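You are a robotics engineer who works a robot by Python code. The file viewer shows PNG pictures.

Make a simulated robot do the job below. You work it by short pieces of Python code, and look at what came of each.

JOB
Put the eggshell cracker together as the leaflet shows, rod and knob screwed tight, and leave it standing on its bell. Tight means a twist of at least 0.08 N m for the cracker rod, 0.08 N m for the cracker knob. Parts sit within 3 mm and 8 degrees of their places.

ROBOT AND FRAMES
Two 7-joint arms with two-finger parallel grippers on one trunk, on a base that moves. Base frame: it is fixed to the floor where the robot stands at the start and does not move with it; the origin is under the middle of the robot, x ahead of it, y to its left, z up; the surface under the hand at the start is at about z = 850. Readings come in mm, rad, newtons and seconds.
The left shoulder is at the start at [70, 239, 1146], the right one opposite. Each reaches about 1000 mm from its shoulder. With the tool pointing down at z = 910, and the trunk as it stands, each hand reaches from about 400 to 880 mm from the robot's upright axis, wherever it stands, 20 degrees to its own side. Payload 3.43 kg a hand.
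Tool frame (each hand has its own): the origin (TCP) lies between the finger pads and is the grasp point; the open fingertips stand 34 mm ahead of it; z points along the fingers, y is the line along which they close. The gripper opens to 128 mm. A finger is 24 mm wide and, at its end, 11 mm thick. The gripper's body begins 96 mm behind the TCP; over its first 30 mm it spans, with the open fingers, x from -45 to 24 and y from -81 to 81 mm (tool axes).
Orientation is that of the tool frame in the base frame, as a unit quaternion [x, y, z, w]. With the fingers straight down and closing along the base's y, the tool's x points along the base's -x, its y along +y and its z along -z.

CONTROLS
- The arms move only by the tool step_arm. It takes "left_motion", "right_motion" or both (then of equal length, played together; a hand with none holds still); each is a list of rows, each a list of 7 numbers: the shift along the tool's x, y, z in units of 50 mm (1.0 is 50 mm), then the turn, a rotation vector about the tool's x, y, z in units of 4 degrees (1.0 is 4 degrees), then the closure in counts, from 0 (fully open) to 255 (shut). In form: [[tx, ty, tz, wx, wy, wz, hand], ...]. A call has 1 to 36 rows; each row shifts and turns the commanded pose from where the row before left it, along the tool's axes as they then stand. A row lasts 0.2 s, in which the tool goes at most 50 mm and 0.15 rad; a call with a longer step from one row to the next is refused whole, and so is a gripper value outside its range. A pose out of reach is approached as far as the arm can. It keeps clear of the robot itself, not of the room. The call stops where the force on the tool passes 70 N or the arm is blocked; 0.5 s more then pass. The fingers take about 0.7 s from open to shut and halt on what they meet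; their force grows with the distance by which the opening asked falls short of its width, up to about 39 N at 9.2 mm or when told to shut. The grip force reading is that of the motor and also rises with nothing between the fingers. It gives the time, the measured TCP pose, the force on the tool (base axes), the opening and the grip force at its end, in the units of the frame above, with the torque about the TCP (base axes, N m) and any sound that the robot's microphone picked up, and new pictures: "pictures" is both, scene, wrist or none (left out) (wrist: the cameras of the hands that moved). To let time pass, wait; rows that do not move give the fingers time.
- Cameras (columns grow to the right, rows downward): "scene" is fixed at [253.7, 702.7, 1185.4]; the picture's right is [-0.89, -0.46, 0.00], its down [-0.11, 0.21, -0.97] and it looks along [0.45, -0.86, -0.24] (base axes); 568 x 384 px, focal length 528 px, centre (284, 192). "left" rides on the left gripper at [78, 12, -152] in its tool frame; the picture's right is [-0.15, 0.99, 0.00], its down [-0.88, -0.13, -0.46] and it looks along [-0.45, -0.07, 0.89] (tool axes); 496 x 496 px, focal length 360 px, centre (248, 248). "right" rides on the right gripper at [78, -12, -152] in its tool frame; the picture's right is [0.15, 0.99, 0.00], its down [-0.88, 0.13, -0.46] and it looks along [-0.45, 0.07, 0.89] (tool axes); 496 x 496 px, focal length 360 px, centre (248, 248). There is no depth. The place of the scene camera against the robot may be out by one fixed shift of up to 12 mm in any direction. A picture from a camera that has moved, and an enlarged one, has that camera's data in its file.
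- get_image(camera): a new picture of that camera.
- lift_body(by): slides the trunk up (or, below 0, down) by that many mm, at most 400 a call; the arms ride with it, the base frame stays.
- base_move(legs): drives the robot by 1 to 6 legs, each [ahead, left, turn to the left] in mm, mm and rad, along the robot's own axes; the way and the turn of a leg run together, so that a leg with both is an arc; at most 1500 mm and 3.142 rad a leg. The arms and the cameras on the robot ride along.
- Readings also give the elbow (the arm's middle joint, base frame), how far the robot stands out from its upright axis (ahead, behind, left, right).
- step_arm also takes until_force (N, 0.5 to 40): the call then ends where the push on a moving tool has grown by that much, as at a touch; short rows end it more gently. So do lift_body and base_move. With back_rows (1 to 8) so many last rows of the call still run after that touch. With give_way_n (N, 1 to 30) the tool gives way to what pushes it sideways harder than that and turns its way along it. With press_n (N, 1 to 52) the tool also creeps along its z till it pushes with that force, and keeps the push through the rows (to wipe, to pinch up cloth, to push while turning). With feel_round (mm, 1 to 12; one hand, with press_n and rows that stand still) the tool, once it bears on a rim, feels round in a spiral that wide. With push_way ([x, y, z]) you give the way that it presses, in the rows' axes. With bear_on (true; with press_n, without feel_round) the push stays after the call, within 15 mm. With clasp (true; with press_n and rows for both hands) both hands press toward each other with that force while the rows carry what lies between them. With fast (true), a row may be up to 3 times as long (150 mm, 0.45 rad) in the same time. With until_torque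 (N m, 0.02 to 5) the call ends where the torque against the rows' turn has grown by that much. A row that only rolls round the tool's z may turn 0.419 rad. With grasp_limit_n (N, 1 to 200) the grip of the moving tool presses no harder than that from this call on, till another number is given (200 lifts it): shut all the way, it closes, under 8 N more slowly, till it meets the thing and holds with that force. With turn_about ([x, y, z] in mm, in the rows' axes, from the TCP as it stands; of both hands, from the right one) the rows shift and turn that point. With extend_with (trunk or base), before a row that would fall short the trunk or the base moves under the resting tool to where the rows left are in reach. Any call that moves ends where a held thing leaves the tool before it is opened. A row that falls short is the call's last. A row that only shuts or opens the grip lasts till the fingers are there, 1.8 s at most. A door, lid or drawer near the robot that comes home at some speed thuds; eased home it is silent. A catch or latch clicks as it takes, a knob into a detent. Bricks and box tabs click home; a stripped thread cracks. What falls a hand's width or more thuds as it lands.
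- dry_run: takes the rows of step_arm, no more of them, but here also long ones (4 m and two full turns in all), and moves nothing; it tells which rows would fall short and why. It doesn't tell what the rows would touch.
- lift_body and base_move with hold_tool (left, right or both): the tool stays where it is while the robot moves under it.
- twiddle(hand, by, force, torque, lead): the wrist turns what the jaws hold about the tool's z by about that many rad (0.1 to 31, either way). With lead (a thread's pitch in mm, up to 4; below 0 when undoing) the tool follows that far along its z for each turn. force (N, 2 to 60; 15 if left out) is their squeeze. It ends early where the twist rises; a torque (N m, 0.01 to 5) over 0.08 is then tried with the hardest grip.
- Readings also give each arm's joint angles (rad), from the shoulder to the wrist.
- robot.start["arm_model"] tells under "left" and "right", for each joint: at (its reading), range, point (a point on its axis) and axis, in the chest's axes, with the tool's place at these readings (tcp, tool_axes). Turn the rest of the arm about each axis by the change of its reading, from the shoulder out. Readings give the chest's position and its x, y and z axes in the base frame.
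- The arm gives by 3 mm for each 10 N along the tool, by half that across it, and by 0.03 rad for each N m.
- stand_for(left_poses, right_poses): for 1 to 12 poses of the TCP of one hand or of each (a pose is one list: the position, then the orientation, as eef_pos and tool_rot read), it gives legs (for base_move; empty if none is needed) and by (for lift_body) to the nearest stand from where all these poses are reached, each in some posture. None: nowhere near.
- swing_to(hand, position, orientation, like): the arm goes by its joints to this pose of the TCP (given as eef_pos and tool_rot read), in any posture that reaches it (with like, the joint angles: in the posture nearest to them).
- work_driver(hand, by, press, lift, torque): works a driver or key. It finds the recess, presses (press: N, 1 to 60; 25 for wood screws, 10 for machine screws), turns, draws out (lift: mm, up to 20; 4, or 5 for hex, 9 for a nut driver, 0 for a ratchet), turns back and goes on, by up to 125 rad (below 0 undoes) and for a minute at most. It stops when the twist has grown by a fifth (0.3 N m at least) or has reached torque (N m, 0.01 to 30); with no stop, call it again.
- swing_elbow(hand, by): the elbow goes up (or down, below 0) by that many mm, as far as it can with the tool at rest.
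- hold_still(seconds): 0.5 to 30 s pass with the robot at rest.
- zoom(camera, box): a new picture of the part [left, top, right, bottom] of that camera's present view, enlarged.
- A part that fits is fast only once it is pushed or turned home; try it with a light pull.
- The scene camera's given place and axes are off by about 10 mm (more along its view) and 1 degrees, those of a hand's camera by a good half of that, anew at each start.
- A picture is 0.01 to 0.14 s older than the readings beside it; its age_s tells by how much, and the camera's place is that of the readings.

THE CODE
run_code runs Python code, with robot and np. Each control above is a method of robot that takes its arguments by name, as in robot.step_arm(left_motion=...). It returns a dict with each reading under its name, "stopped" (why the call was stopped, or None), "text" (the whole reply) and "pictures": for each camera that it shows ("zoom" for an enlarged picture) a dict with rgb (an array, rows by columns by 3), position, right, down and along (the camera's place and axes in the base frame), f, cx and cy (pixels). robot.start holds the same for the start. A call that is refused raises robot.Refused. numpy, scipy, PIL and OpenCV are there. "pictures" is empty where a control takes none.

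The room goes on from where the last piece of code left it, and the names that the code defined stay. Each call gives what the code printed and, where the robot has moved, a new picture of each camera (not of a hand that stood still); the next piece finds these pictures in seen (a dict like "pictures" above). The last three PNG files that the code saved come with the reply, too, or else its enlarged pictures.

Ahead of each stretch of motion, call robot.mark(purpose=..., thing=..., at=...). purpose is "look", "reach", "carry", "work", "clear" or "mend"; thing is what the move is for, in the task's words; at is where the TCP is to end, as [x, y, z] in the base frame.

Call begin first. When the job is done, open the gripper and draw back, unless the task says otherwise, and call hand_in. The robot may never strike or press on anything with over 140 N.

Request:
begin()

```text
The code runs in /workdir/runs/start0.
clock: 0.0
left_eef_pos: [492.3, 173.9, 1160.4]
left_tool_rot: [0.0, 1.0, 0.0, -0.001]
left_wrist_force: [-0.4, -0.2, 0.0]
left_ft_torque: [0.0, 0.01, 0.03]
left_gripper_width: 128.0
left_grasp_force: 0.1
left_joint angles: [1.806, 0.628, -1.143, 1.941, -1.157, 2.009, -1.695]
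left_elbow: [423.9, 469.2, 1247.2]
right_eef_pos: [479.7, -209.7, 1110.2]
right_tool_rot: [0.0, 1.0, 0.0, -0.001]
right_wrist_force: [0.4, -0.6, -0.2]
right_ft_torque: [-0.01, -0.01, 0.02]
right_gripper_width: 128.2
right_grasp_force: 0.1
right_joint angles: [1.67, 0.726, -1.082, 2.073, -1.215, 2.009, -1.696]
right_elbow: [405.9, -502.1, 1195.3]
trunk travel left (down, up): [-627.0, 313.0]
robot x, y, heading: [-3.3, 0.6, 0.0]
stands out: [538.0, 299.0, 547.0, 584.0]
chest position: [4.9, -0.6, 1146.2]
chest axes: [[1.0, 0.0, -0.004], [0.0, 1.0, 0.0002], [0.004, -0.0002, 1.0]]
at 0 s; pictures: scene, right, left
```

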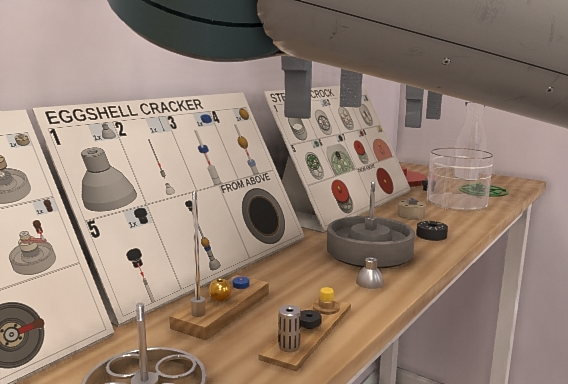

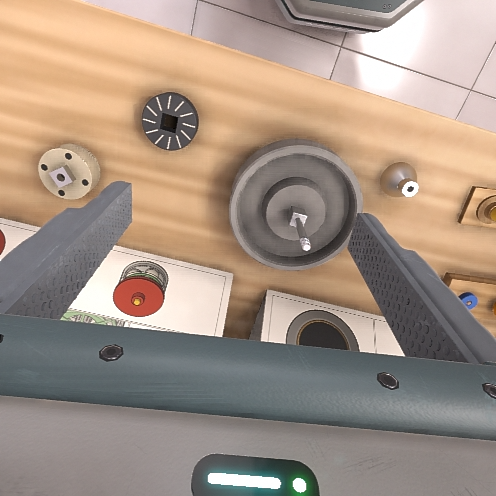

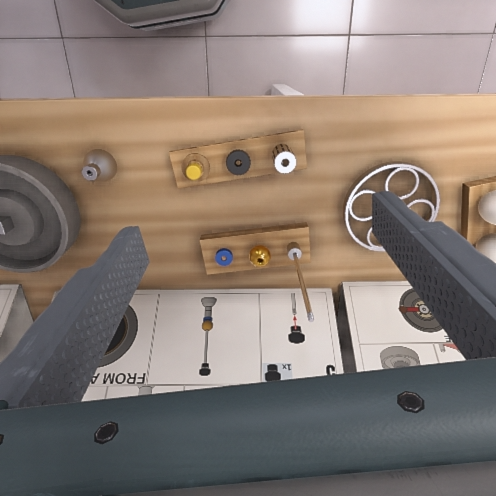

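```python
from PIL import Image
import json
def sv(p,name):
    Image.fromarray(np.asarray(p['rgb']).astype('uint8')).save(name)
z=robot.zoom(camera='scene',box=[30,85,190,225]); 
print({k:(v if k!='rgb' else v.shape) for k,v in z['pictures']['zoom'].items()})
sv(z['pictures']['zoom'],'a.png')
z=robot.zoom(camera='scene',box=[150,85,310,225]); sv(z['pictures']['zoom'],'b.png')
z=robot.zoom(camera='scene',box=[70,180,260,330]); sv(z['pictures']['zoom'],'c.png')
print(robot.start.keys()); print(robot.start['arm_model'])
```

```text
{'position': array([ 253.7,  702.7, 1185.4]), 'right': array([-0.8857, -0.4643,  0.    ]), 'down': array([-0.1112,  0.2121, -0.9709]), 'along': array([ 0.4508, -0.8599, -0.2395]), 'f': 1446.9, 'cx': 761.3, 'cy': 293.5, 'age_s': 0.139, 'rgb': (384, 568, 3)}
dict_keys(['stopped', 'text', 'clock', 'left_eef_pos', 'left_tool_rot', 'left_wrist_force', 'left_ft_torque', 'left_gripper_width', 'left_grasp_force', 'left_joint angles', 'left_elbow', 'right_eef_pos', 'right_tool_rot', 'right_wrist_force', 'right_ft_torque', 'right_gripper_width', 'right_grasp_force', 'right_joint angles', 'right_elbow', 'trunk travel left (down, up)', 'robot x, y, heading', 'stands out', 'chest position', 'chest axes', 'pictures', 'arm_model'])
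{'left': {'at': [1.80589, 0.62867, -1.14249, 1.94011, -1.15715, 2.00905, -1.69489], 'range': [[-1.15192, 2.96706], [-0.40143, 2.56563], [-2.56563, 2.56563], [0.03491, 2.51327], [-2.86234, 2.86234], [-2.00713, 2.00713], [-3.00197, 3.00197]], 'point': [[65.4, 163.5, 0.6], [65.4, 239.6, 0.6], [166.4, 315.2, 25.2], [415.8, 467.6, 99.9], [456.4, 380.0, 157.8], [481.4, 174.4, 255.2], [481.8, 174.4, 200.2]], 'axis': [[0.0, -1.0, 0.0002], [-0.2369, 0.0002, 0.9715], [-0.7858, -0.5881, -0.1915], [0.4528, -0.3361, -0.8259], [-0.1092, 0.8983, -0.4255], [0.9923, 0.1239, 0.0069], [-0.007, 0.0004, 1.0]], 'slides': [False, False, False, False, False, False, False], 'tcp': [483.1, 174.3, 19.2], 'tool_axes': [[-1.0, -0.0002, -0.007], [-0.0002, 1.0, -0.0004], [0.007, -0.0004, -1.0]]}, 'right': {'at': [1.67011, 0.72693, -1.08193, 2.07397, -1.21475, 2.00922, -1.69594], 'range': [[-1.15192, 2.96706], [-0.40143, 2.56563], [-2.56563, 2.56563], [0.03491, 2.51327], [-2.86234, 2.86234], [-2.00713, 2.00713], [-3.00197, 3.00197]], 'point': [[65.4, -163.1, 0.7], [65.4, -239.2, 0.7], [160.9, -324.7, 10.6], [401.2, -502.4, 51.0], [442.8, -414.2, 107.3], [468.1, -208.6, 204.5], [468.4, -208.6, 149.5]], 'axis': [[0.0, -1.0, 0.0002], [0.1032, -0.0002, -0.9947], [0.7433, -0.6645, 0.0772], [-0.4016, -0.3508, 0.846], [0.1103, 0.8985, 0.425], [-0.9921, 0.1252, -0.0071], [0.0071, -0.0003, -1.0]], 'slides': [False, False, False, False, False, False, False], 'tcp': [469.7, -208.7, -31.5], 'tool_axes': [[-1.0, 0.0004, -0.0071], [0.0004, 1.0, -0.0003], [0.0071, -0.0003, -1.0]]}}
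at 0 s; pictures: a.png, b.png, c.png
```

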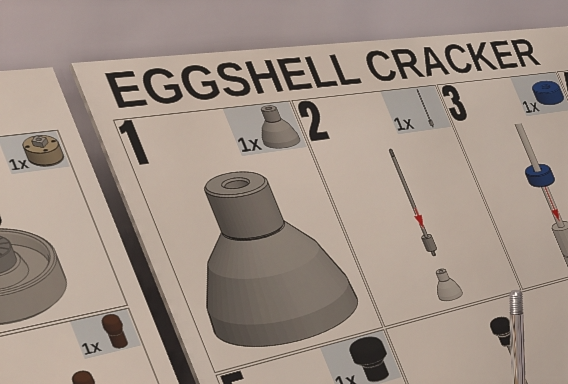

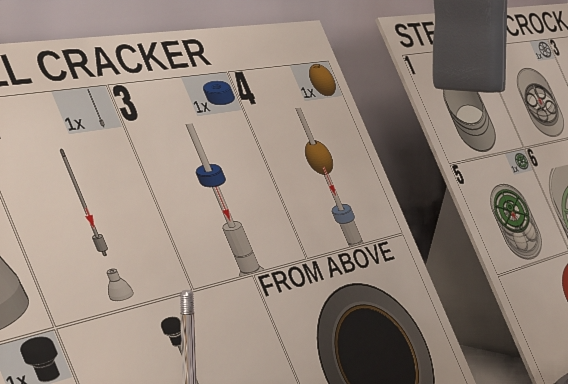

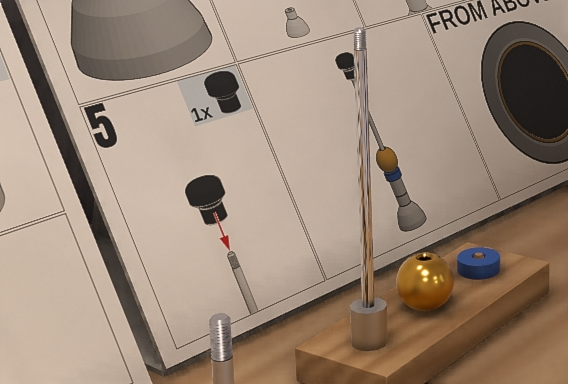

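```python
Z={}
def zm(cam,box,name):
    z=robot.zoom(camera=cam,box=box)['pictures']['zoom']; Z[name]=z; sv(z,name+'.png'); return z
zm('scene',[250,270,390,370],'a')
zm('left',[160,110,320,210],'b')
zm('left',[180,280,320,400],'c')
```

```text
at 0 s; pictures: a.png, b.png, c.png
```

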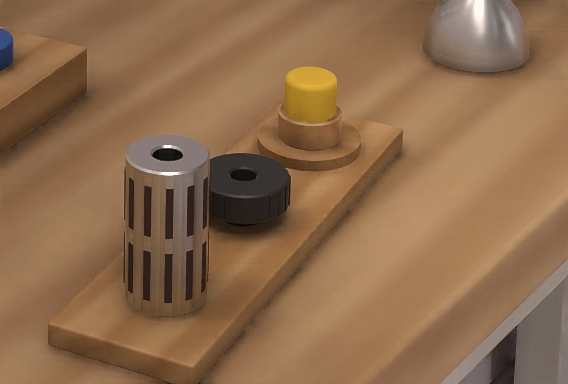

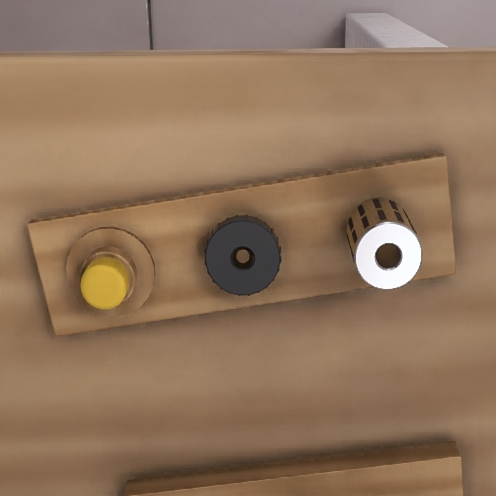

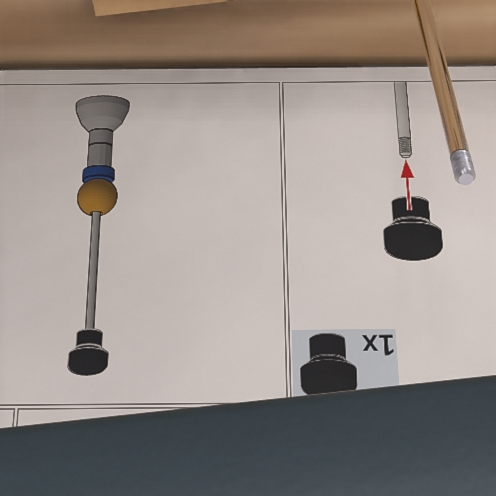

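```python
zm('scene',[280,290,344,345],'a')
zm('scene',[105,200,185,290],'b')
zm('scene',[370,140,560,260],'c')
```

```text
at 0 s; pictures: a.png, b.png, c.png
```

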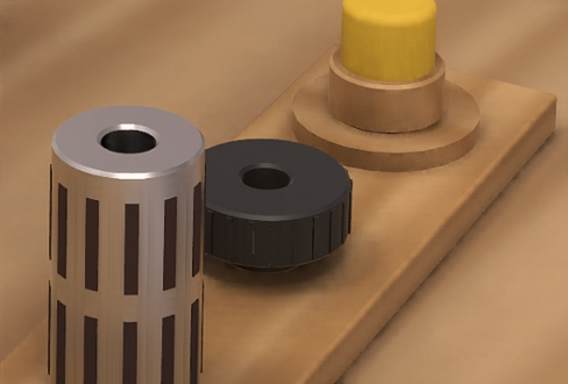

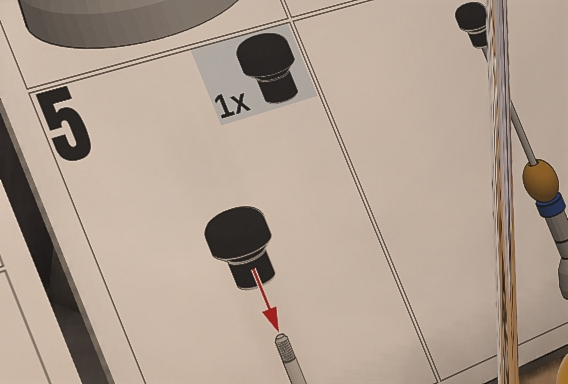

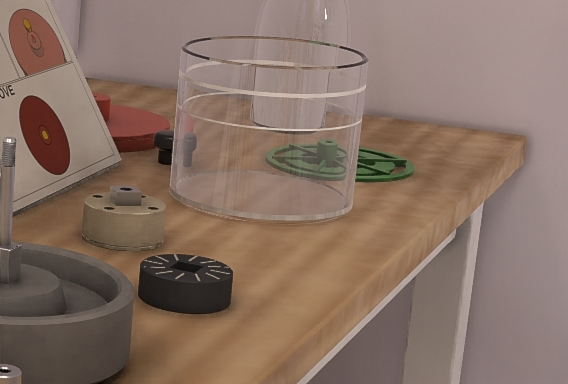

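```python
zm('scene',[0,110,130,384],'a')
zm('left',[336,130,496,290],'b')
zm('scene',[260,80,420,230],'c')
```

```text
at 0 s; pictures: a.png, b.png, c.png
```

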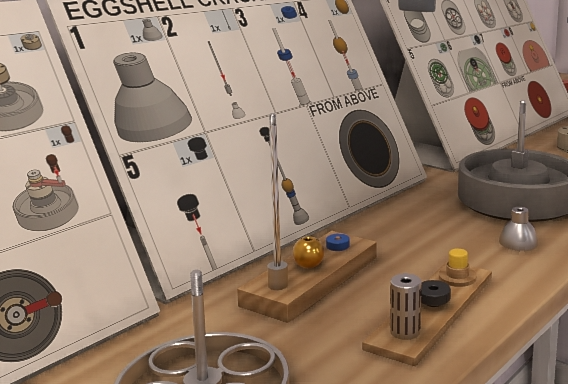

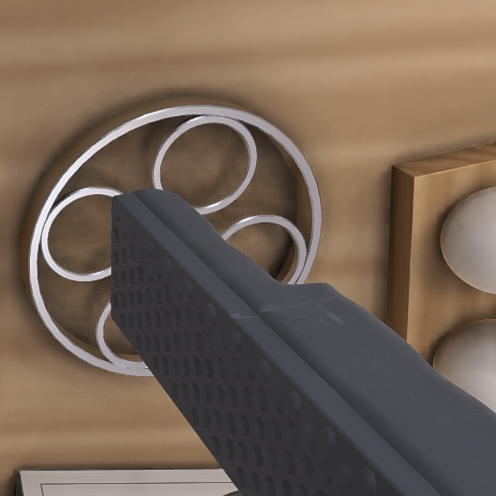

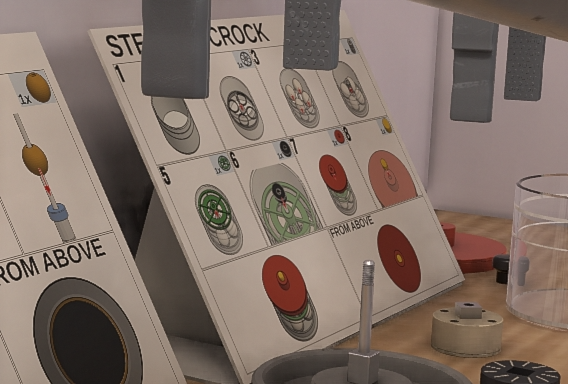

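```python
zm('scene',[400,160,464,208],'a')
zm('right',[0,0,160,260],'b')
zm('scene',[335,245,405,298],'c')
P=robot.start['pictures']
for k in P: print(k,{a:(b if a!='rgb' else b.shape) for a,b in P[k].items()})
def ray(p,u,v):
    d=np.array(p['along'])+np.array(p['right'])*(u-p['cx'])/p['f']+np.array(p['down'])*(v-p['cy'])/p['f']
    return np.array(p['position'],float),d/np.linalg.norm(d)
def onz(p,u,v,z):
    o,d=ray(p,u,v); return o+d*(z-o[2])/d[2]
def tri(*obs):
    A=np.zeros((3,3));b=np.zeros(3);R=[]
    for p,u,v in obs:
        o,d=ray(p,u,v);M=np.eye(3)-np.outer(d,d);A+=M;b+=M@o;R.append((o,M))
    x=np.linalg.solve(A,b); return x,[round(float(np.linalg.norm(M@(x-o))),2) for o,M in R]
def proj(p,X):
    d=np.array(X,float)-p['position']; z=d@p['along']
    return np.array([p['cx']+p['f']*(d@p['right'])/z,p['cy']+p['f']*(d@p['down'])/z])
np.set_printoptions(precision=2,suppress=True)
print('bell top',tri((P['scene'],371.5,259.5),(P['left'],89.5,173),(P['right'],409.5,188)))
print('bell top LR',tri((P['left'],89.5,173),(P['right'],409.5,188)))
print('rod top',tri((P['scene'],194.6,191.5),(P['left'],311,319)))
print('ball',tri((P['scene'],220.5,289.5),(P['left'],260,257)))
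print('blue',tri((P['scene'],241,280),(P['left'],224,257),(P['right'],468,301)))
print('knob',onz(P['scene'],427,192,850))
print('crock',onz(P['scene'],459,201,850))
```

```text
scene {'position': array([ 253.7,  702.7, 1185.4]), 'right': array([-0.8857, -0.4643,  0.    ]), 'down': array([-0.1112,  0.2121, -0.9709]), 'along': array([ 0.4508, -0.8599, -0.2395]), 'f': 527.5, 'cx': 284.0, 'cy': 192.0, 'age_s': 0.139, 'rgb': (384, 568, 3)}
right {'position': array([ 400.7, -219.4, 1262.2]), 'right': array([-1.460e-01,  9.893e-01, -4.000e-04]), 'down': array([0.8803, 0.1301, 0.456 ]), 'along': array([ 0.4512,  0.0663, -0.89  ]), 'f': 359.5, 'cx': 248.0, 'cy': 248.0, 'age_s': 0.116, 'rgb': (496, 496, 3)}
left {'position': array([ 416.1,  185. , 1314.3]), 'right': array([1.468e-01, 9.892e-01, 5.000e-04]), 'down': array([ 0.8807, -0.131 ,  0.455 ]), 'along': array([ 0.4502, -0.0663, -0.8905]), 'f': 359.5, 'cx': 248.0, 'cy': 248.0, 'age_s': 0.128, 'rgb': (496, 496, 3)}
bell top (array([494.6 , -26.93, 889.21]), [8.81, 10.94, 3.57])
bell top LR (array([500.53, -24.62, 877.96]), [4.78, 4.78])
rod top (array([ 635.77,  211.31, 1037.47]), [4.2, 4.2])
ball (array([637.95, 165.33, 892.66]), [6.56, 6.56])
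blue (array([637.45, 111.17, 878.59]), [5.18, 9.89, 8.01])
knob [ 548.76 -677.79  850.  ]
crock [ 456.81 -620.63  850.  ]
at 0 s; pictures: a.png, b.png, c.png
```

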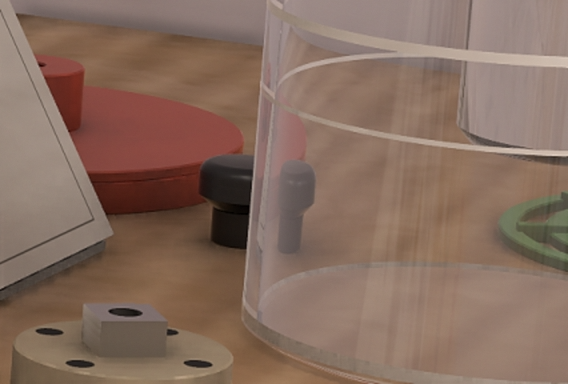

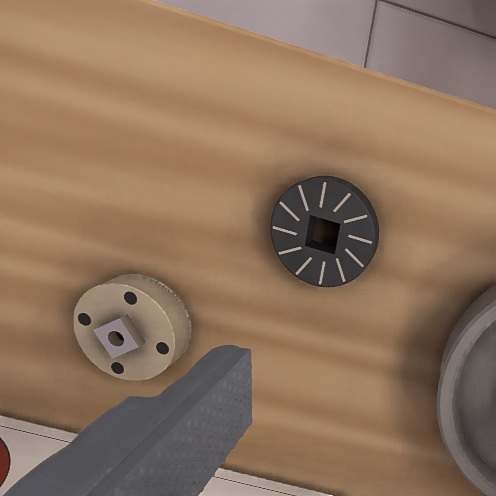

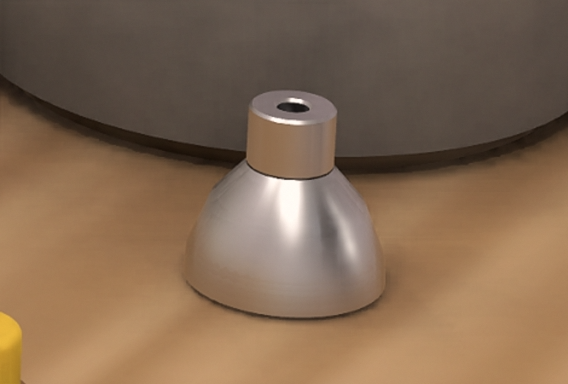

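```python
zm('left',[100,205,184,289],'Lf1')
zm('left',[340,175,424,259],'Lf2')
zm('left',[195,210,325,340],'Lblock')
for k in ['Lf1','Lf2','Lblock']: print({a:(b if a!='rgb' else b.shape) for a,b in Z[k].items()})
```

```text
{'position': array([ 416.1,  185. , 1314.3]), 'right': array([0.15, 0.99, 0.  ]), 'down': array([ 0.88, -0.13,  0.46]), 'along': array([ 0.45, -0.07, -0.89]), 'f': 2122.7, 'cx': 873.9, 'cy': 253.9, 'age_s': 0.128, 'rgb': (496, 496, 3)}
{'position': array([ 416.1,  185. , 1314.3]), 'right': array([0.15, 0.99, 0.  ]), 'down': array([ 0.88, -0.13,  0.46]), 'along': array([ 0.45, -0.07, -0.89]), 'f': 2122.7, 'cx': -543.2, 'cy': 431.0, 'age_s': 0.128, 'rgb': (496, 496, 3)}
{'position': array([ 416.1,  185. , 1314.3]), 'right': array([0.15, 0.99, 0.  ]), 'down': array([ 0.88, -0.13,  0.46]), 'along': array([ 0.45, -0.07, -0.89]), 'f': 1371.6, 'cx': 202.2, 'cy': 145.0, 'age_s': 0.128, 'rgb': (496, 496, 3)}
at 0 s; pictures: Lf1.png, Lf2.png, Lblock.png
```

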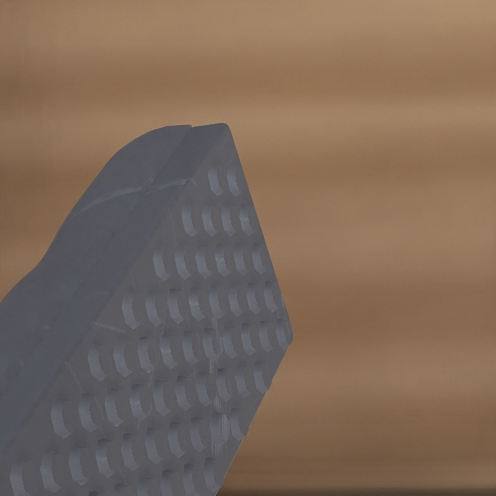

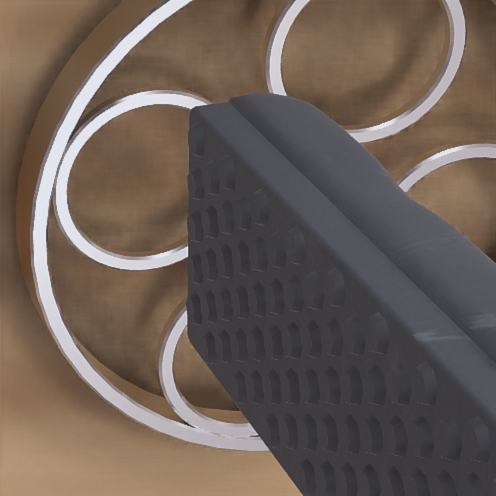

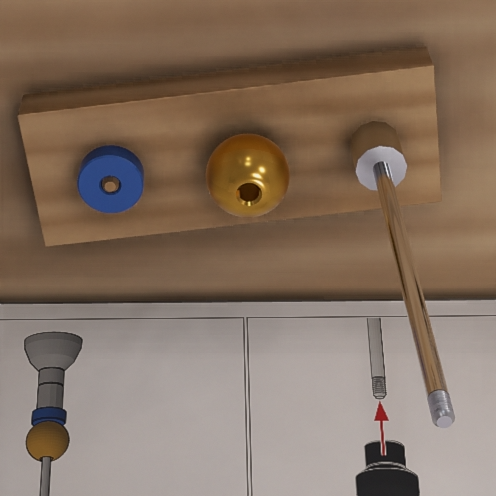

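```python
zm('right',[80,160,164,244],'Rf1')
zm('right',[320,190,404,274],'Rf2')
zm('right',[356,140,440,224],'Rbell')
```

```text
at 0 s; pictures: Rf1.png, Rf2.png, Rbell.png
```

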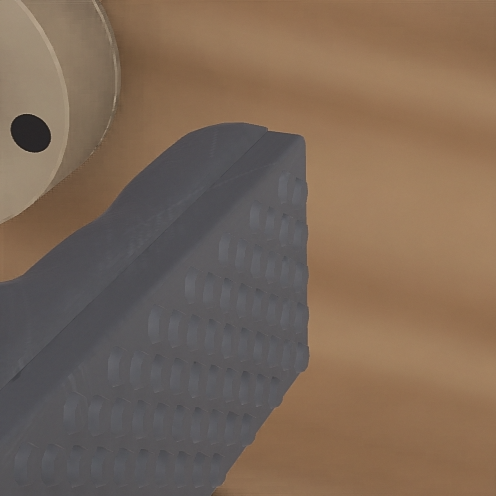

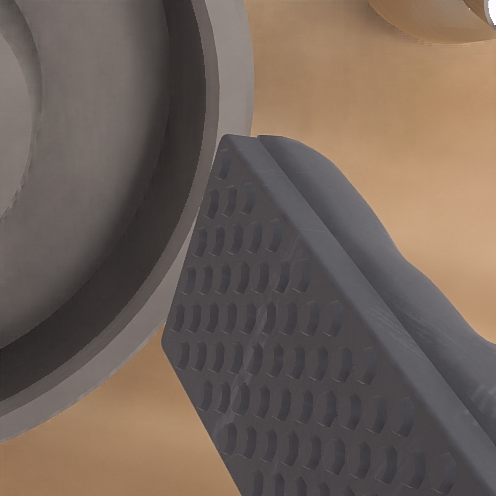

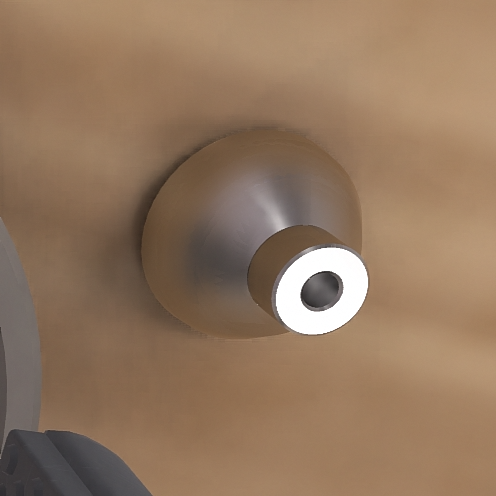

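```python
zm('left',[55,125,139,209],'Lbell')
zm('scene',[165,268,275,343],'Sblock')
zm('scene',[150,180,245,244],'Srodtop')
```

```text
at 0 s; pictures: Lbell.png, Sblock.png, Srodtop.png
```

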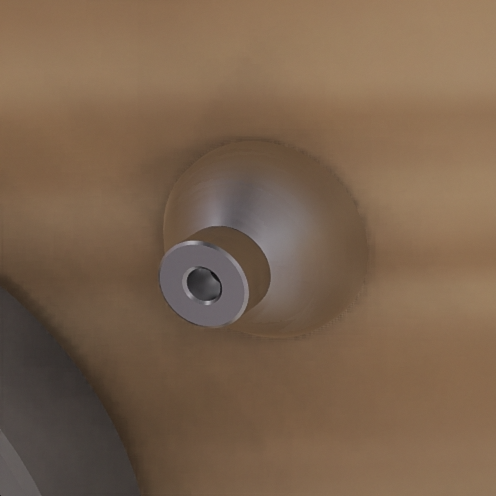

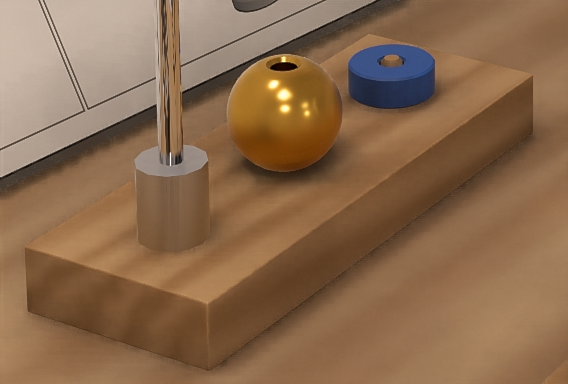

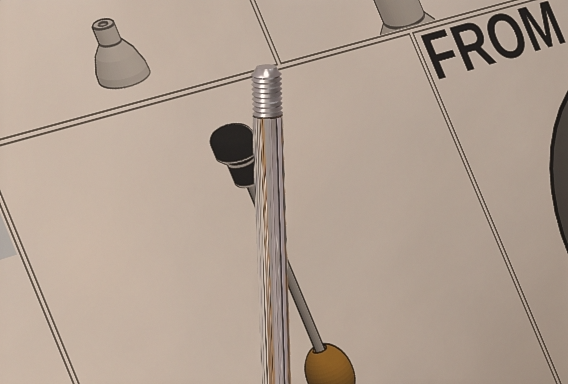

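```python
zm('right',[366,180,496,320],'Rblock')
zm('right',[220,130,370,280],'Rbowl')
zm('scene',[320,175,460,295],'Sbowl')
for k in ['Rblock','Rbowl','Sbowl']: print({a:(b if a!='rgb' else b.shape) for a,b in Z[k].items()})
```

```text
{'position': array([ 400.7, -219.4, 1262.2]), 'right': array([-0.15,  0.99, -0.  ]), 'down': array([0.88, 0.13, 0.46]), 'along': array([ 0.45,  0.07, -0.89]), 'f': 1273.6, 'cx': -382.6, 'cy': 240.9, 'age_s': 0.116, 'rgb': (496, 496, 3)}
{'position': array([ 400.7, -219.4, 1262.2]), 'right': array([-0.15,  0.99, -0.  ]), 'down': array([0.88, 0.13, 0.46]), 'along': array([ 0.45,  0.07, -0.89]), 'f': 1188.7, 'cx': 92.6, 'cy': 390.2, 'age_s': 0.116, 'rgb': (496, 496, 3)}
{'position': array([ 253.7,  702.7, 1185.4]), 'right': array([-0.89, -0.46,  0.  ]), 'down': array([-0.11,  0.21, -0.97]), 'along': array([ 0.45, -0.86, -0.24]), 'f': 1688.1, 'cx': -55.2, 'cy': 54.4, 'age_s': 0.139, 'rgb': (384, 568, 3)}
at 0 s; pictures: Rblock.png, Rbowl.png, Sbowl.png
```

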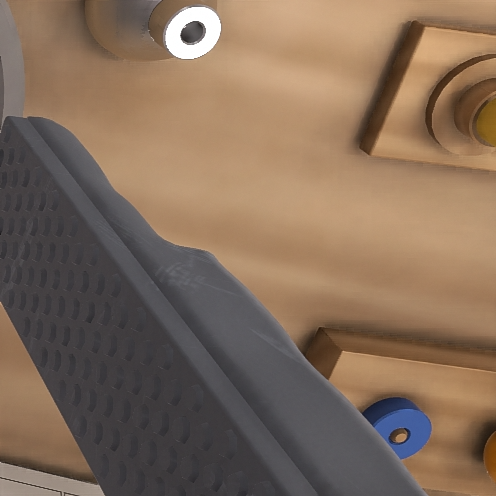

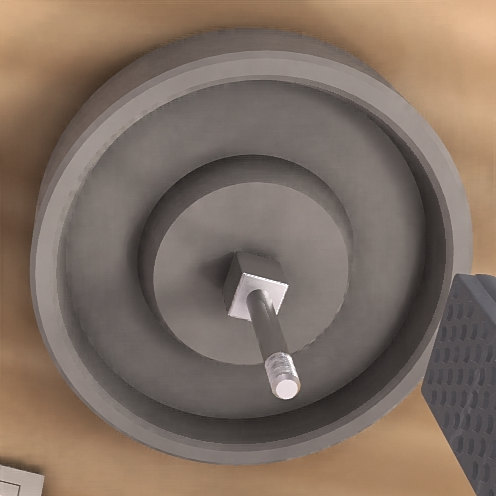

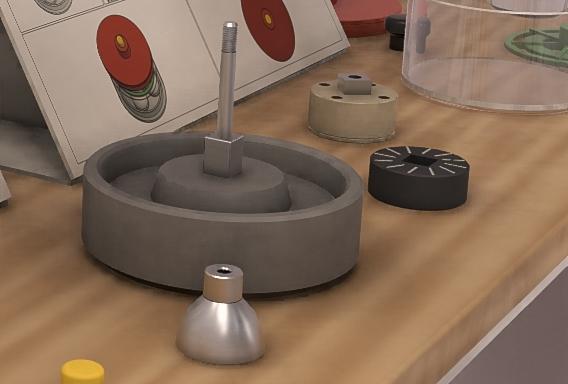

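```python
zm('scene',[250,270,390,370],'Stray')
zm('left',[160,110,320,210],'Ltray')
zm('scene',[335,245,405,298],'Sbell')
```

```text
at 0 s; pictures: Stray.png, Ltray.png, Sbell.png
```

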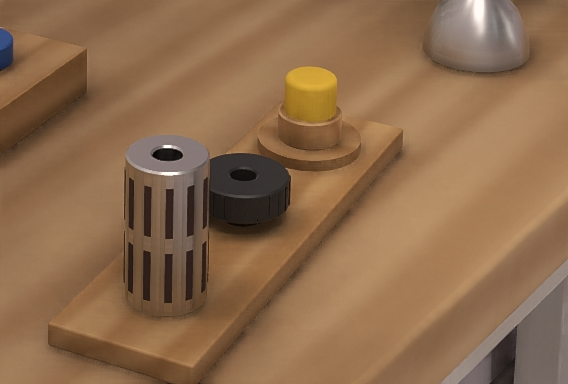

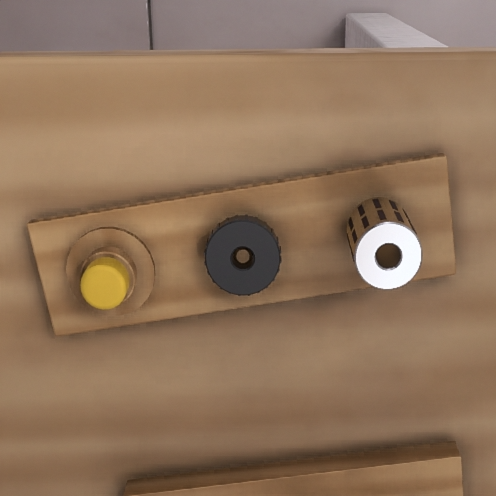

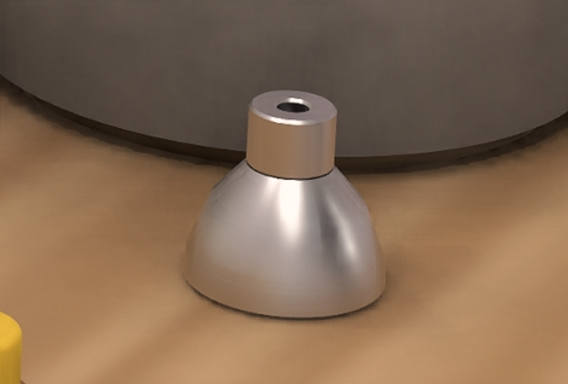

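```python
zm('scene',[275,62,370,126],'SLf')
zm('scene',[380,76,475,140],'SRf')
zm('right',[25,80,205,210],'Rdisc')
from scipy.spatial.transform import Rotation as Rot
S0=robot.start
def pose(r,h): return np.array(r[h+'_eef_pos'],float),Rot.from_quat(r[h+'_tool_rot']).as_matrix()
for h,fs in (('left',['Lf1','Lf2']),('right',['Rf1','Rf2'])):
    p,R=pose(S0,h); print(h,S0[h+'_eef_pos'],list(S0[h+'_tool_rot']),R.T@(P[h]['position']-p))
    for f,y in zip(fs,(-64,64)):
        for x in (12,-12): print(f,x,y,proj(Z[f],p+R@[x,y,34]), proj(Z['SLf' if h=='left' else 'SRf'],p+R@[x,y,34]))
```

```text
left [492.3, 173.9, 1160.4] [0.0, 1.0, 0.0, -0.001] [  76.51   11.1  -153.75]
Lf1 12 -64 [188.32  51.67] [429.65 305.99]
Lf1 -12 -64 [258.67 273.43] [317.98 301.03]
Lf2 12 64 [136.01  35.12] [146.52 371.28]
Lf2 -12 64 [136.56 276.45] [ 17.34 363.94]
right [479.7, -209.7, 1110.2] [0.0, 1.0, 0.0, -0.001] [  79.3    -9.7  -151.84]
Rf1 12 -64 [291.31 155.55] [290.92 284.84]
Rf1 -12 -64 [292.2  395.75] [212.39 280.89]
Rf2 12 64 [243.8  170.06] [182.67 332.45]
Rf2 -12 64 [174.24 390.77] [ 95.48 327.4 ]
at 0 s; pictures: SLf.png, SRf.png, Rdisc.png
```

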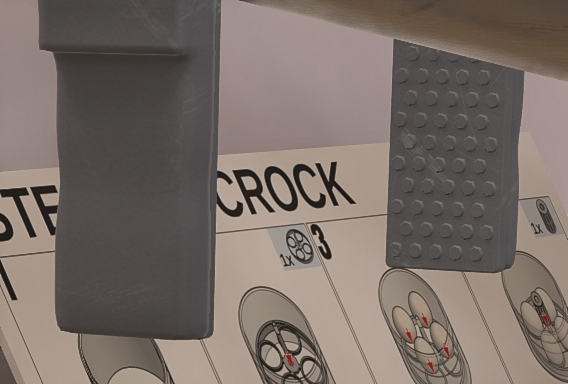

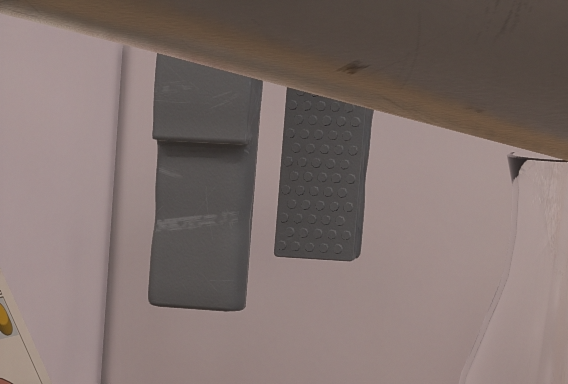

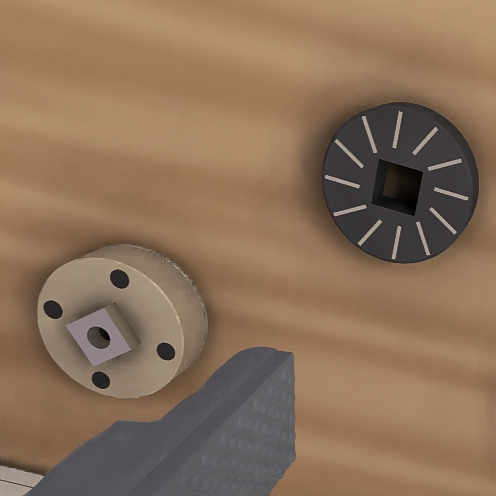

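```python
from scipy.optimize import least_squares
def camR(p): 
    M=np.array([p['right'],p['down'],p['along']]).T
    U,_,V=np.linalg.svd(M); return U@V
NOM={}
for h,s in (('left',1),('right',-1)):
    p,R=pose(S0,h); NOM[h]=(np.array([78,12*s,-152.]),R.T@camR(P[h]))
META={}  # picture -> (camera, tool pose)
for k in ['Lf1','Lf2','Lblock','Lbell','Ltray']: META[k]=('left',pose(S0,'left'))
for k in ['Rf1','Rf2','Rbell','Rblock','Rbowl','Rdisc']: META[k]=('right',pose(S0,'right'))
for k in ['SLf','SRf','Sblock','Srodtop','Sbowl','Stray','Sbell']: META[k]=('scene',None)
COR={c:np.zeros(6) for c in ('scene','left','right')}
def cam(k,cor=None):
    cor=cor or COR; c,tp=META[k]; z=Z[k]; x=cor[c]
    if c=='scene': pos=z['position']+x[:3]; R=camR(z)@Rot.from_rotvec(x[3:]).as_matrix()
    else:
        pos=tp[0]+tp[1]@(NOM[c][0]+x[:3]); R=tp[1]@NOM[c][1]@Rot.from_rotvec(x[3:]).as_matrix()
    return dict(position=pos,right=R[:,0],down=R[:,1],along=R[:,2],f=z['f'],cx=z['cx'],cy=z['cy'])
OBS=[('bell','Rbell',321.5,291),('bell','Lbell',202,284),('bell','Sbell',293,106),
('rodtop','Lblock',444,420),('rodtop','Srodtop',266,67),
('collar','Lblock',381,168.5),('collar','Sblock',171,160.5),
('ball','Lblock',247.5,175),('ball','Sblock',284.5,114),
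('ballhole','Lblock',249.5,193),('ballhole','Sblock',283,64),
('ring','Lblock',110.5,184.5),('ring','Sblock',391.5,62),('ring','Rblock',400,435),
('blkA','Lblock',434,65),('blkA','Sblock',208,304),
('blkB','Lblock',440,201),('blkB','Sblock',25,247),
('blkC','Lblock',19,114),('blkC','Sblock',534,75),('blkC','Rblock',343,350),
('blkD','Lblock',45,246),('blkD','Sblock',371,34),
('blkA0','Lblock',429,47),('blkA0','Sblock',210,370),
('cyl','Ltray',388.5,256),('cyl','Stray',167,154),
('nut','Ltray',243,258),('nut','Stray',243.5,174),
('trA','Ltray',446,155),('trA','Stray',193,366),
('trB','Ltray',455,274),('trB','Stray',49,318),
('trC','Ltray',28,223),('trC','Stray',403,129),('trC','Rblock',425,26),
('trD','Ltray',54,335),('trD','Rblock',371,154),
('spin','Rbowl',286,389),('spin','Sbowl',230,23),
('disc','Rdisc',397,187),('disc','Sbowl',419.5,160),
('tan','Rdisc',99,337),('tan','Sbowl',354.5,77)]
pl,Rl=pose(S0,'left');pr,Rr=pose(S0,'right')
KN=[('Lf1',229,122,pl+Rl@[12,-64,34]),('Lf1',293,340,pl+Rl@[-12,-64,34]),('Lf2',190,106,pl+Rl@[12,64,34]),('Lf2',189,338,pl+Rl@[-12,64,34]),
('Rf1',305,134,pr+Rr@[12,-64,34]),('Rf1',307,366,pr+Rr@[-12,-64,34]),('Rf2',224,133,pr+Rr@[12,64,34]),('Rf2',162,345,pr+Rr@[-12,64,34]),
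('SLf',501,273,pl+Rl@[12,-64,34]),('SLf',386,268,pl+Rl@[-12,-64,34]),('SLf',214,335,pl+Rl@[12,64,34]),
('SRf',353,262,pr+Rr@[12,-64,34]),('SRf',274,257,pr+Rr@[-12,-64,34]),('SRf',246,308,pr+Rr@[12,64,34])]
EXTRA=[lambda X:(X['rodtop'][:2]-X['collar'][:2])/2.0, lambda X:[(X['blkA0'][2]-850)/3.0],
 lambda X:[(X[a][2]-X['blkA'][2])/0.5 for a in ('blkB','blkC','blkD')], lambda X:[(X[a][2]-X['trA'][2])/0.5 for a in ('trB','trC','trD')]]
PT={}
def ba(verbose=True):
    global COR,PT
    names=sorted({o[0] for o in OBS})
    x0=[COR[c] for c in COR]
    for n in names:
        x0.append(PT[n] if n in PT else tri(*[(cam(o[1]),o[2],o[3]) for o in OBS if o[0]==n])[0])
    x0=np.concatenate(x0)
    def un(x): return {c:x[6*i:6*i+6] for i,c in enumerate(COR)},{n:x[18+3*i:21+3*i] for i,n in enumerate(names)}
    def res(x):
        cor,X=un(x); C={k:cam(k,cor) for k in {o[1] for o in OBS}|{o[0] for o in KN}}; r=[]
        def e(k,u,v,Xp,s):
            c=C[k]; d=(Xp-c['position'])@c['along']; return (proj(c,Xp)-[u,v])*d/c['f']/s
        for n,k,u,v in OBS: r+=list(e(k,u,v,X[n],0.5))
        for k,u,v,Xp in KN: r+=list(e(k,u,v,Xp,1.0 if META[k][0]=='scene' else 0.5))
        for c in cor: r+=list(cor[c][:3]/(10 if c=='scene' else 4))+list(cor[c][3:]/(0.017 if c=='scene' else 0.01))
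        for f in EXTRA: r+=list(f(X))
        return np.array(r)
    s=least_squares(res,x0,x_scale='jac'); COR,PT=un(s.x)
    if verbose:
        for c in COR: print(c,COR[c][:3],np.degrees(COR[c][3:]))
        for n in PT: print(n,PT[n])
    r=s.fun
    for i,o in enumerate(OBS+KN):
        if np.abs(r[2*i:2*i+2]).max()>1.5: print('big',o[:3],r[2*i:2*i+2])
    print('cost',s.cost)
ba()
```

```text
scene [ 12.84 -10.    -2.59] [-0.6  -0.31 -0.84]
left [ 4.27 -3.46  2.73] [-0.11 -0.22 -0.12]
right [-0.08  1.76 -6.07] [0.09 0.19 0.55]
ball [642.02 162.73 881.1 ]
ballhole [641.69 163.19 895.24]
bell [497.53 -23.58 888.74]
blkA [615.15 232.78 867.64]
blkA0 [615.16 233.24 850.85]
blkB [670.7  231.34 867.39]
blkC [612.62  84.3  867.82]
blkD [668.12  82.52 867.72]
collar [642.69 209.52 887.61]
cyl [514.86 208.04 904.55]
disc [ 466.98 -291.44  873.2 ]
nut [515.28 153.36 873.13]
ring [640.82 113.44 877.05]
rodtop [ 642.19  210.21 1026.98]
spin [ 541.04 -144.76  978.12]
tan [ 536.4  -400.95  889.28]
trA [490.65 237.14 858.24]
trB [538.06 236.93 858.51]
trC [492.56  68.93 858.01]
trD [539.18  68.98 858.44]
cost 12.143363964234036
at 0 s; pictures: none, as the robot has not moved
```

```python
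def sc(k,X): c=cam(k); return ((X-c['position'])@c['along'])/c['f']
s=sc('Sbell',PT['bell']); print('bell neck',88*s,'base',202*s,'hole',33*s)
c=cam('Sbell')
for z in (850,855,860,870,875,888.7): print(z,proj(c,[*PT['bell'][:2],z]))
s=sc('Sblock',PT['collar']); print('collar',73*s,'rod',23*s)
s=sc('Sblock',PT['ball']); print('ball',115*s,'hole',33*s)
s=sc('Sblock',PT['ring']); print('ring',87*s,'hole',30*s)
s=sc('Srodtop',PT['rodtop']); print('rodtop',29*s,'thread',52*s)
zm('scene',[400,160,464,208],'Sknob'); META['Sknob']=('scene',None); c=cam('Sknob')
K=onz(c,250,242,850); print('knob',K, 'dia',100*sc('Sknob',K),'h',82*sc('Sknob',K))
Z['S0']=P['scene'];META['S0']=('scene',None);c=cam('S0')
C=onz(c,458,201,850); print('crock',C,'dia',58*sc('S0',C),'h',46*sc('S0',C))
print('bottle',onz(c,467,178,850),'green',onz(c,484,191,850),'lid',onz(c,410,183,850))
print('steam leaflet corners',onz(c,411,191,850),onz(c,324,233,850))
print('cracker leaflet corners',onz(c,303,239,850),onz(c,119,325,850))
print('table edge',onz(c,545,183,850),onz(c,330,384,850))
Z['L0']=P['left'];META['L0']=('left',pose(S0,'left'));c2=cam('L0')
print('leaflet bottom',onz(c2,332,289,853),onz(c2,130,290,853),'edge',onz(c2,100,98,850),onz(c2,400,96,850))
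c=cam('Rbowl'); print('bowl rim',[onz(c,u,v,890) for u,v in ((30,280),(240,464),(472,250),(260,50))])
AM=S0['arm_model']
def fk(h,q):
    m=AM[h]; R=np.eye(3); t=np.zeros(3); pts=[]
    for i in range(7):
        a=np.array(m['axis'][i]);a/=np.linalg.norm(a); p=np.array(m['point'][i]); pts.append(R@p+t)
        Ri=Rot.from_rotvec(a*(q[i]-m['at'][i])).as_matrix(); t=t+R@(p-Ri@p); R=R@Ri
    return R@np.array(m['tcp'])+t,R@np.array(m['tool_axes']).T,pts
print(fk('left',AM['left']['at'])[:2])
```

```text
bell neck 18.209564136008986 base 41.7992267667479 hole 6.82858655100337
850 [282.73 279.91]
855 [284.01 257.8 ]
860 [285.29 235.62]
870 [287.87 191.04]
875 [289.16 168.65]
888.7 [292.73 106.94]
collar 17.778419459117206 rod 5.601419829584874
ball 29.76691491157443 hole 8.541810365930054
ring 23.891874878081982 hole 8.2385775441662
rodtop 5.720623368401252 thread 10.257669488167762
knob [ 560.51 -656.13  850.  ] dia 32.46560008200888 h 26.621792067247284
crock [ 471.61 -587.17  850.  ] dia 139.71893525295616 h 110.81156933855145
bottle [ 496.98 -861.02  850.  ] green [ 431.46 -724.66  850.  ] lid [ 622.43 -712.91  850.  ]
steam leaflet corners [ 596.17 -625.5   850.  ] [ 654.39 -205.6   850.  ]
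cracker leaflet corners [ 674.43 -153.68  850.  ] [732.93 255.8  850.  ]
table edge [ 296.48 -910.65  850.  ] [449.62 239.48 850.  ]
leaflet bottom [729.6  262.06 853.  ] [687.12 -41.89 853.  ] edge [420.38   1.78 850.  ] [470.18 353.09 850.  ]
bowl rim [array([ 554.07, -217.48,  890.  ]), array([ 615.9 , -132.23,  890.  ]), array([522.92, -70.82, 890.  ]), array([ 467.82, -155.26,  890.  ])]
(array([483.1, 174.3,  19.2]), array([[-1.  , -0.  ,  0.01],
       [-0.  ,  1.  , -0.  ],
       [-0.01, -0.  , -1.  ]]))
at 0 s; pictures: Sknob.png
```

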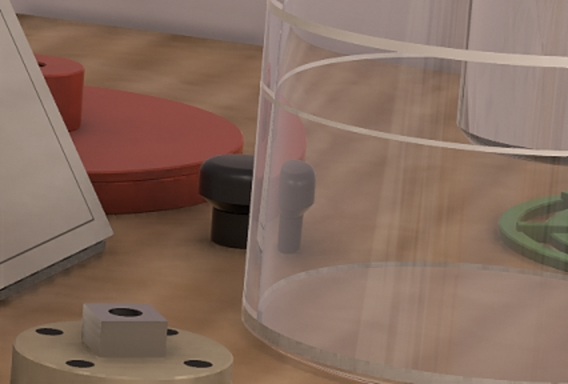

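```python
def Rz(a): return Rot.from_euler('z',a,degrees=True).as_matrix()
def Ry(a): return Rot.from_euler('y',a,degrees=True).as_matrix()
RD=np.diag([-1.,1,-1])
def ori(yaw,fwd=0): return Rz(yaw)@Ry(-fwd)@RD   # fwd: fingers swung from straight down toward the yawed +x
def cnt(w): return float(np.clip(255*(1-w/128),0,255))
CMD={h:pose(S0,h) for h in ('left','right')}; GR={'left':0.,'right':0.}
def bez(pts,t):
    pts=[np.array(p,float) for p in pts]
    while len(pts)>1: pts=[a+(b-a)*t for a,b in zip(pts[:-1],pts[1:])]
    return pts[0]
def sm(t): t=np.clip(t,0,1); return t*t*(3-2*t)
def path(h,pts,R1=None,g=None,n=10,start=None,rwin=(0,1),gwin=(0,1),drot=None,g0=None):
    p0,R0=start or CMD[h]; R1=R0 if R1 is None else R1; g0=GR[h] if g0 is None else g0; g=g0 if g is None else g
    w=Rot.from_matrix(R1@R0.T).as_rotvec() if drot is None else np.array(drot); out=[]
    for i in range(1,n+1):
        t=i/n; s=0.3*t+0.7*sm(t); tr=np.clip((t-rwin[0])/(rwin[1]-rwin[0]),0,1); sr=0.5*tr+0.5*sm(tr)
        out.append((bez([p0]+list(pts),s),Rot.from_rotvec(w*sr).as_matrix()@R0,g0+(g-g0)*np.clip((t-gwin[0])/(gwin[1]-gwin[0]),0,1)))
    return out
def rows(h,W):
    p,R=CMD[h]; out=[]
    for q,Q,g in W:
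        out.append([*map(float,R.T@(q-p)/50),*map(float,np.degrees(Rot.from_matrix(R.T@Q).as_rotvec())/4),float(round(g))]); p,R=q,Q
    return out
LAST=S0
def show(r,hs=('left','right')):
    print('t',r['clock'],'stopped',r['stopped'])
    for h in hs:
        p,R=pose(r,h)
        print(h,'pos',p,'err',p-CMD[h][0],'roterr',np.degrees(Rot.from_matrix(R@CMD[h][1].T).as_rotvec()),'F',r[h+'_wrist_force'],'T',r[h+'_ft_torque'],'w',r[h+'_gripper_width'],'gf',r[h+'_grasp_force'],'\n   q',r[h+'_joint angles'],'elbow',r[h+'_elbow'])
def go(left=None,right=None,**kw):
    global LAST
    a={}
    if left: a['left_motion']=rows('left',left)
    if right: a['right_motion']=rows('right',right)
    r=robot.step_arm(**a,**kw); LAST=r
    for h,W in (('left',left),('right',right)):
        if W:
            CMD[h]=pose(r,h) if r['stopped'] else (W[-1][0],W[-1][1]); GR[h]=W[-1][2]
    show(r); return r
def snap(c,box,name,save=True):
    z=robot.zoom(camera=c,box=[int(b) for b in box])['pictures']['zoom'] if box is not None else robot.get_image(camera=c)['pictures'][c]
    Z[name]=z; META[name]=(c,None if c=='scene' else pose(LAST,c))
    if save: sv(z,name+'.png')
    return z
AZ=35; hB=Rz(AZ)@[1,0,0]; RB=ori(AZ,52)
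def bellgrip(B,R,h,zc=852.5): return np.array([B[0],B[1],zc])+2*h-R@[12,0,34]
gB=bellgrip(PT['bell'],RB,hB); print(gB,RB)
preB=gB-RB[:,2]*55
WL=path('left',[[642.4,210,1150],[642.4,210,1085]],ori(90),cnt(30),n=16)
WR=path('right',[[440,-130,1040],preB-RB[:,2]*50,preB],RB,cnt(58),n=16,gwin=(0,0.6))
d=robot.dry_run(left_motion=rows('left',WL),right_motion=rows('right',WR)); print(d['text']); print(d.keys())
```

```text
[483.28 -33.56 882.89] [[-0.5  -0.57  0.65]
 [-0.35  0.82  0.45]
 [-0.79  0.   -0.62]]
right hand would fall short: row 8, 9, 10, 11, 12, 13, 14, 15, 16 (row 8: joint 4 at its end (1 is at the shoulder); short by 22.0 mm and 0.087 rad; the last pose is in reach with the trunk moved by 150.0 mm; with extend_with the robot looks for a place from which the rows are in reach)
dict_keys(['stopped', 'text', 'right hand would fall short', 'pictures'])
at 0 s; pictures: scene
```

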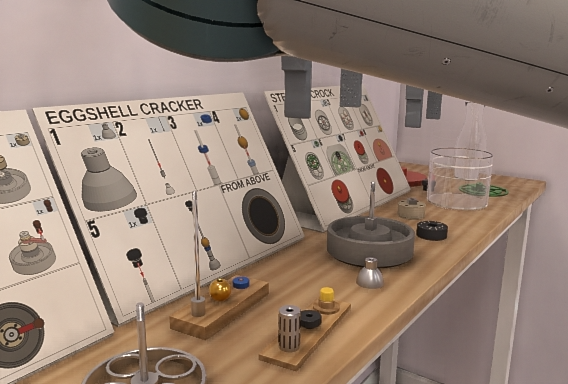

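```python
def pq(p,R): return [*map(float,p),*map(float,Rot.from_matrix(R).as_quat())]
RBL=ori(-35,52); hBL=Rz(-35)@[1,0,0]
lp=[pq([642,210,1015],ori(90)),pq([497.5,-23.6,1060],ori(200)),pq([497.5,-23.6,1036],ori(-60)),pq([641,122,903],ori(90,-15)),pq([497.5,-15,1095],ori(90,-15)),pq(bellgrip(PT['bell'],RBL,hBL),RBL)]
rp=[pq(preB,RB),pq(gB,RB),pq([560,-656,890],ori(-40)),pq([497.5,-23.6,1100],ori(0))]
d=robot.stand_for(left_poses=lp,right_poses=rp); print(d['text'])
for W,h in ((WR,'right'),):
    sh=np.array([70,-239,1146.])
    for p,R,g in W:
        w=p-R[:,2]*236; print(p,w,round(np.linalg.norm(w-sh)),round(np.linalg.norm(w-sh-[0,0,150])),round(np.linalg.norm(w-sh-[-100,0,0])))
q=np.array(AM['right']['at']); q[3]=2.513; pts=fk('right',q)[2]; print(np.linalg.norm(pts[5]-pts[1]))
```

```text
legs: [[75.0, -75.0, 0.0]]
by: 200.0
[ 476.56 -203.4  1104.55] [ 469.4  -205.89 1340.43] 445 403 537
[ 471.87 -193.96 1095.69] [ 455.05 -199.85 1331.01] 429 389 521
[ 466.05 -182.14 1083.92] [ 437.92 -192.39 1318.02] 409 372 501
[ 459.55 -168.72 1069.63] [ 418.92 -184.29 1301.58] 386 353 478
[ 452.89 -154.44 1053.29] [ 398.97 -176.28 1282.01] 361 335 454
[ 446.56 -139.96 1035.54] [ 379.04 -168.96 1259.81] 337 319 430
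[ 441.04 -125.88 1017.08] [ 360.05 -162.8  1235.65] 313 306 407
[ 436.75 -112.65  998.69] [ 342.82 -158.09 1210.37] 292 297 387
[ 433.98 -100.63  981.14] [ 328.01 -154.99 1184.89] 274 293 370
[432.89 -90.05 965.11] [ 316.06 -153.48 1160.1 ] 261 294 357
[433.45 -81.05 951.13] [ 307.13 -153.43 1136.87] 252 298 348
[435.45 -73.64 939.54] [ 301.13 -154.61 1115.88] 248 305 343
[438.49 -67.78 930.46] [ 297.65 -156.7  1097.65] 247 313 341
[442.   -63.36 923.81] [ 296.07 -159.37 1082.5 ] 248 321 342
[445.32 -60.28 919.34] [ 295.61 -162.27 1070.6 ] 250 328 343
[447.77 -58.42 916.75] [ 295.44 -165.09 1062.05] 252 333 344
311.0574404524518
at 0 s; pictures: scene
```

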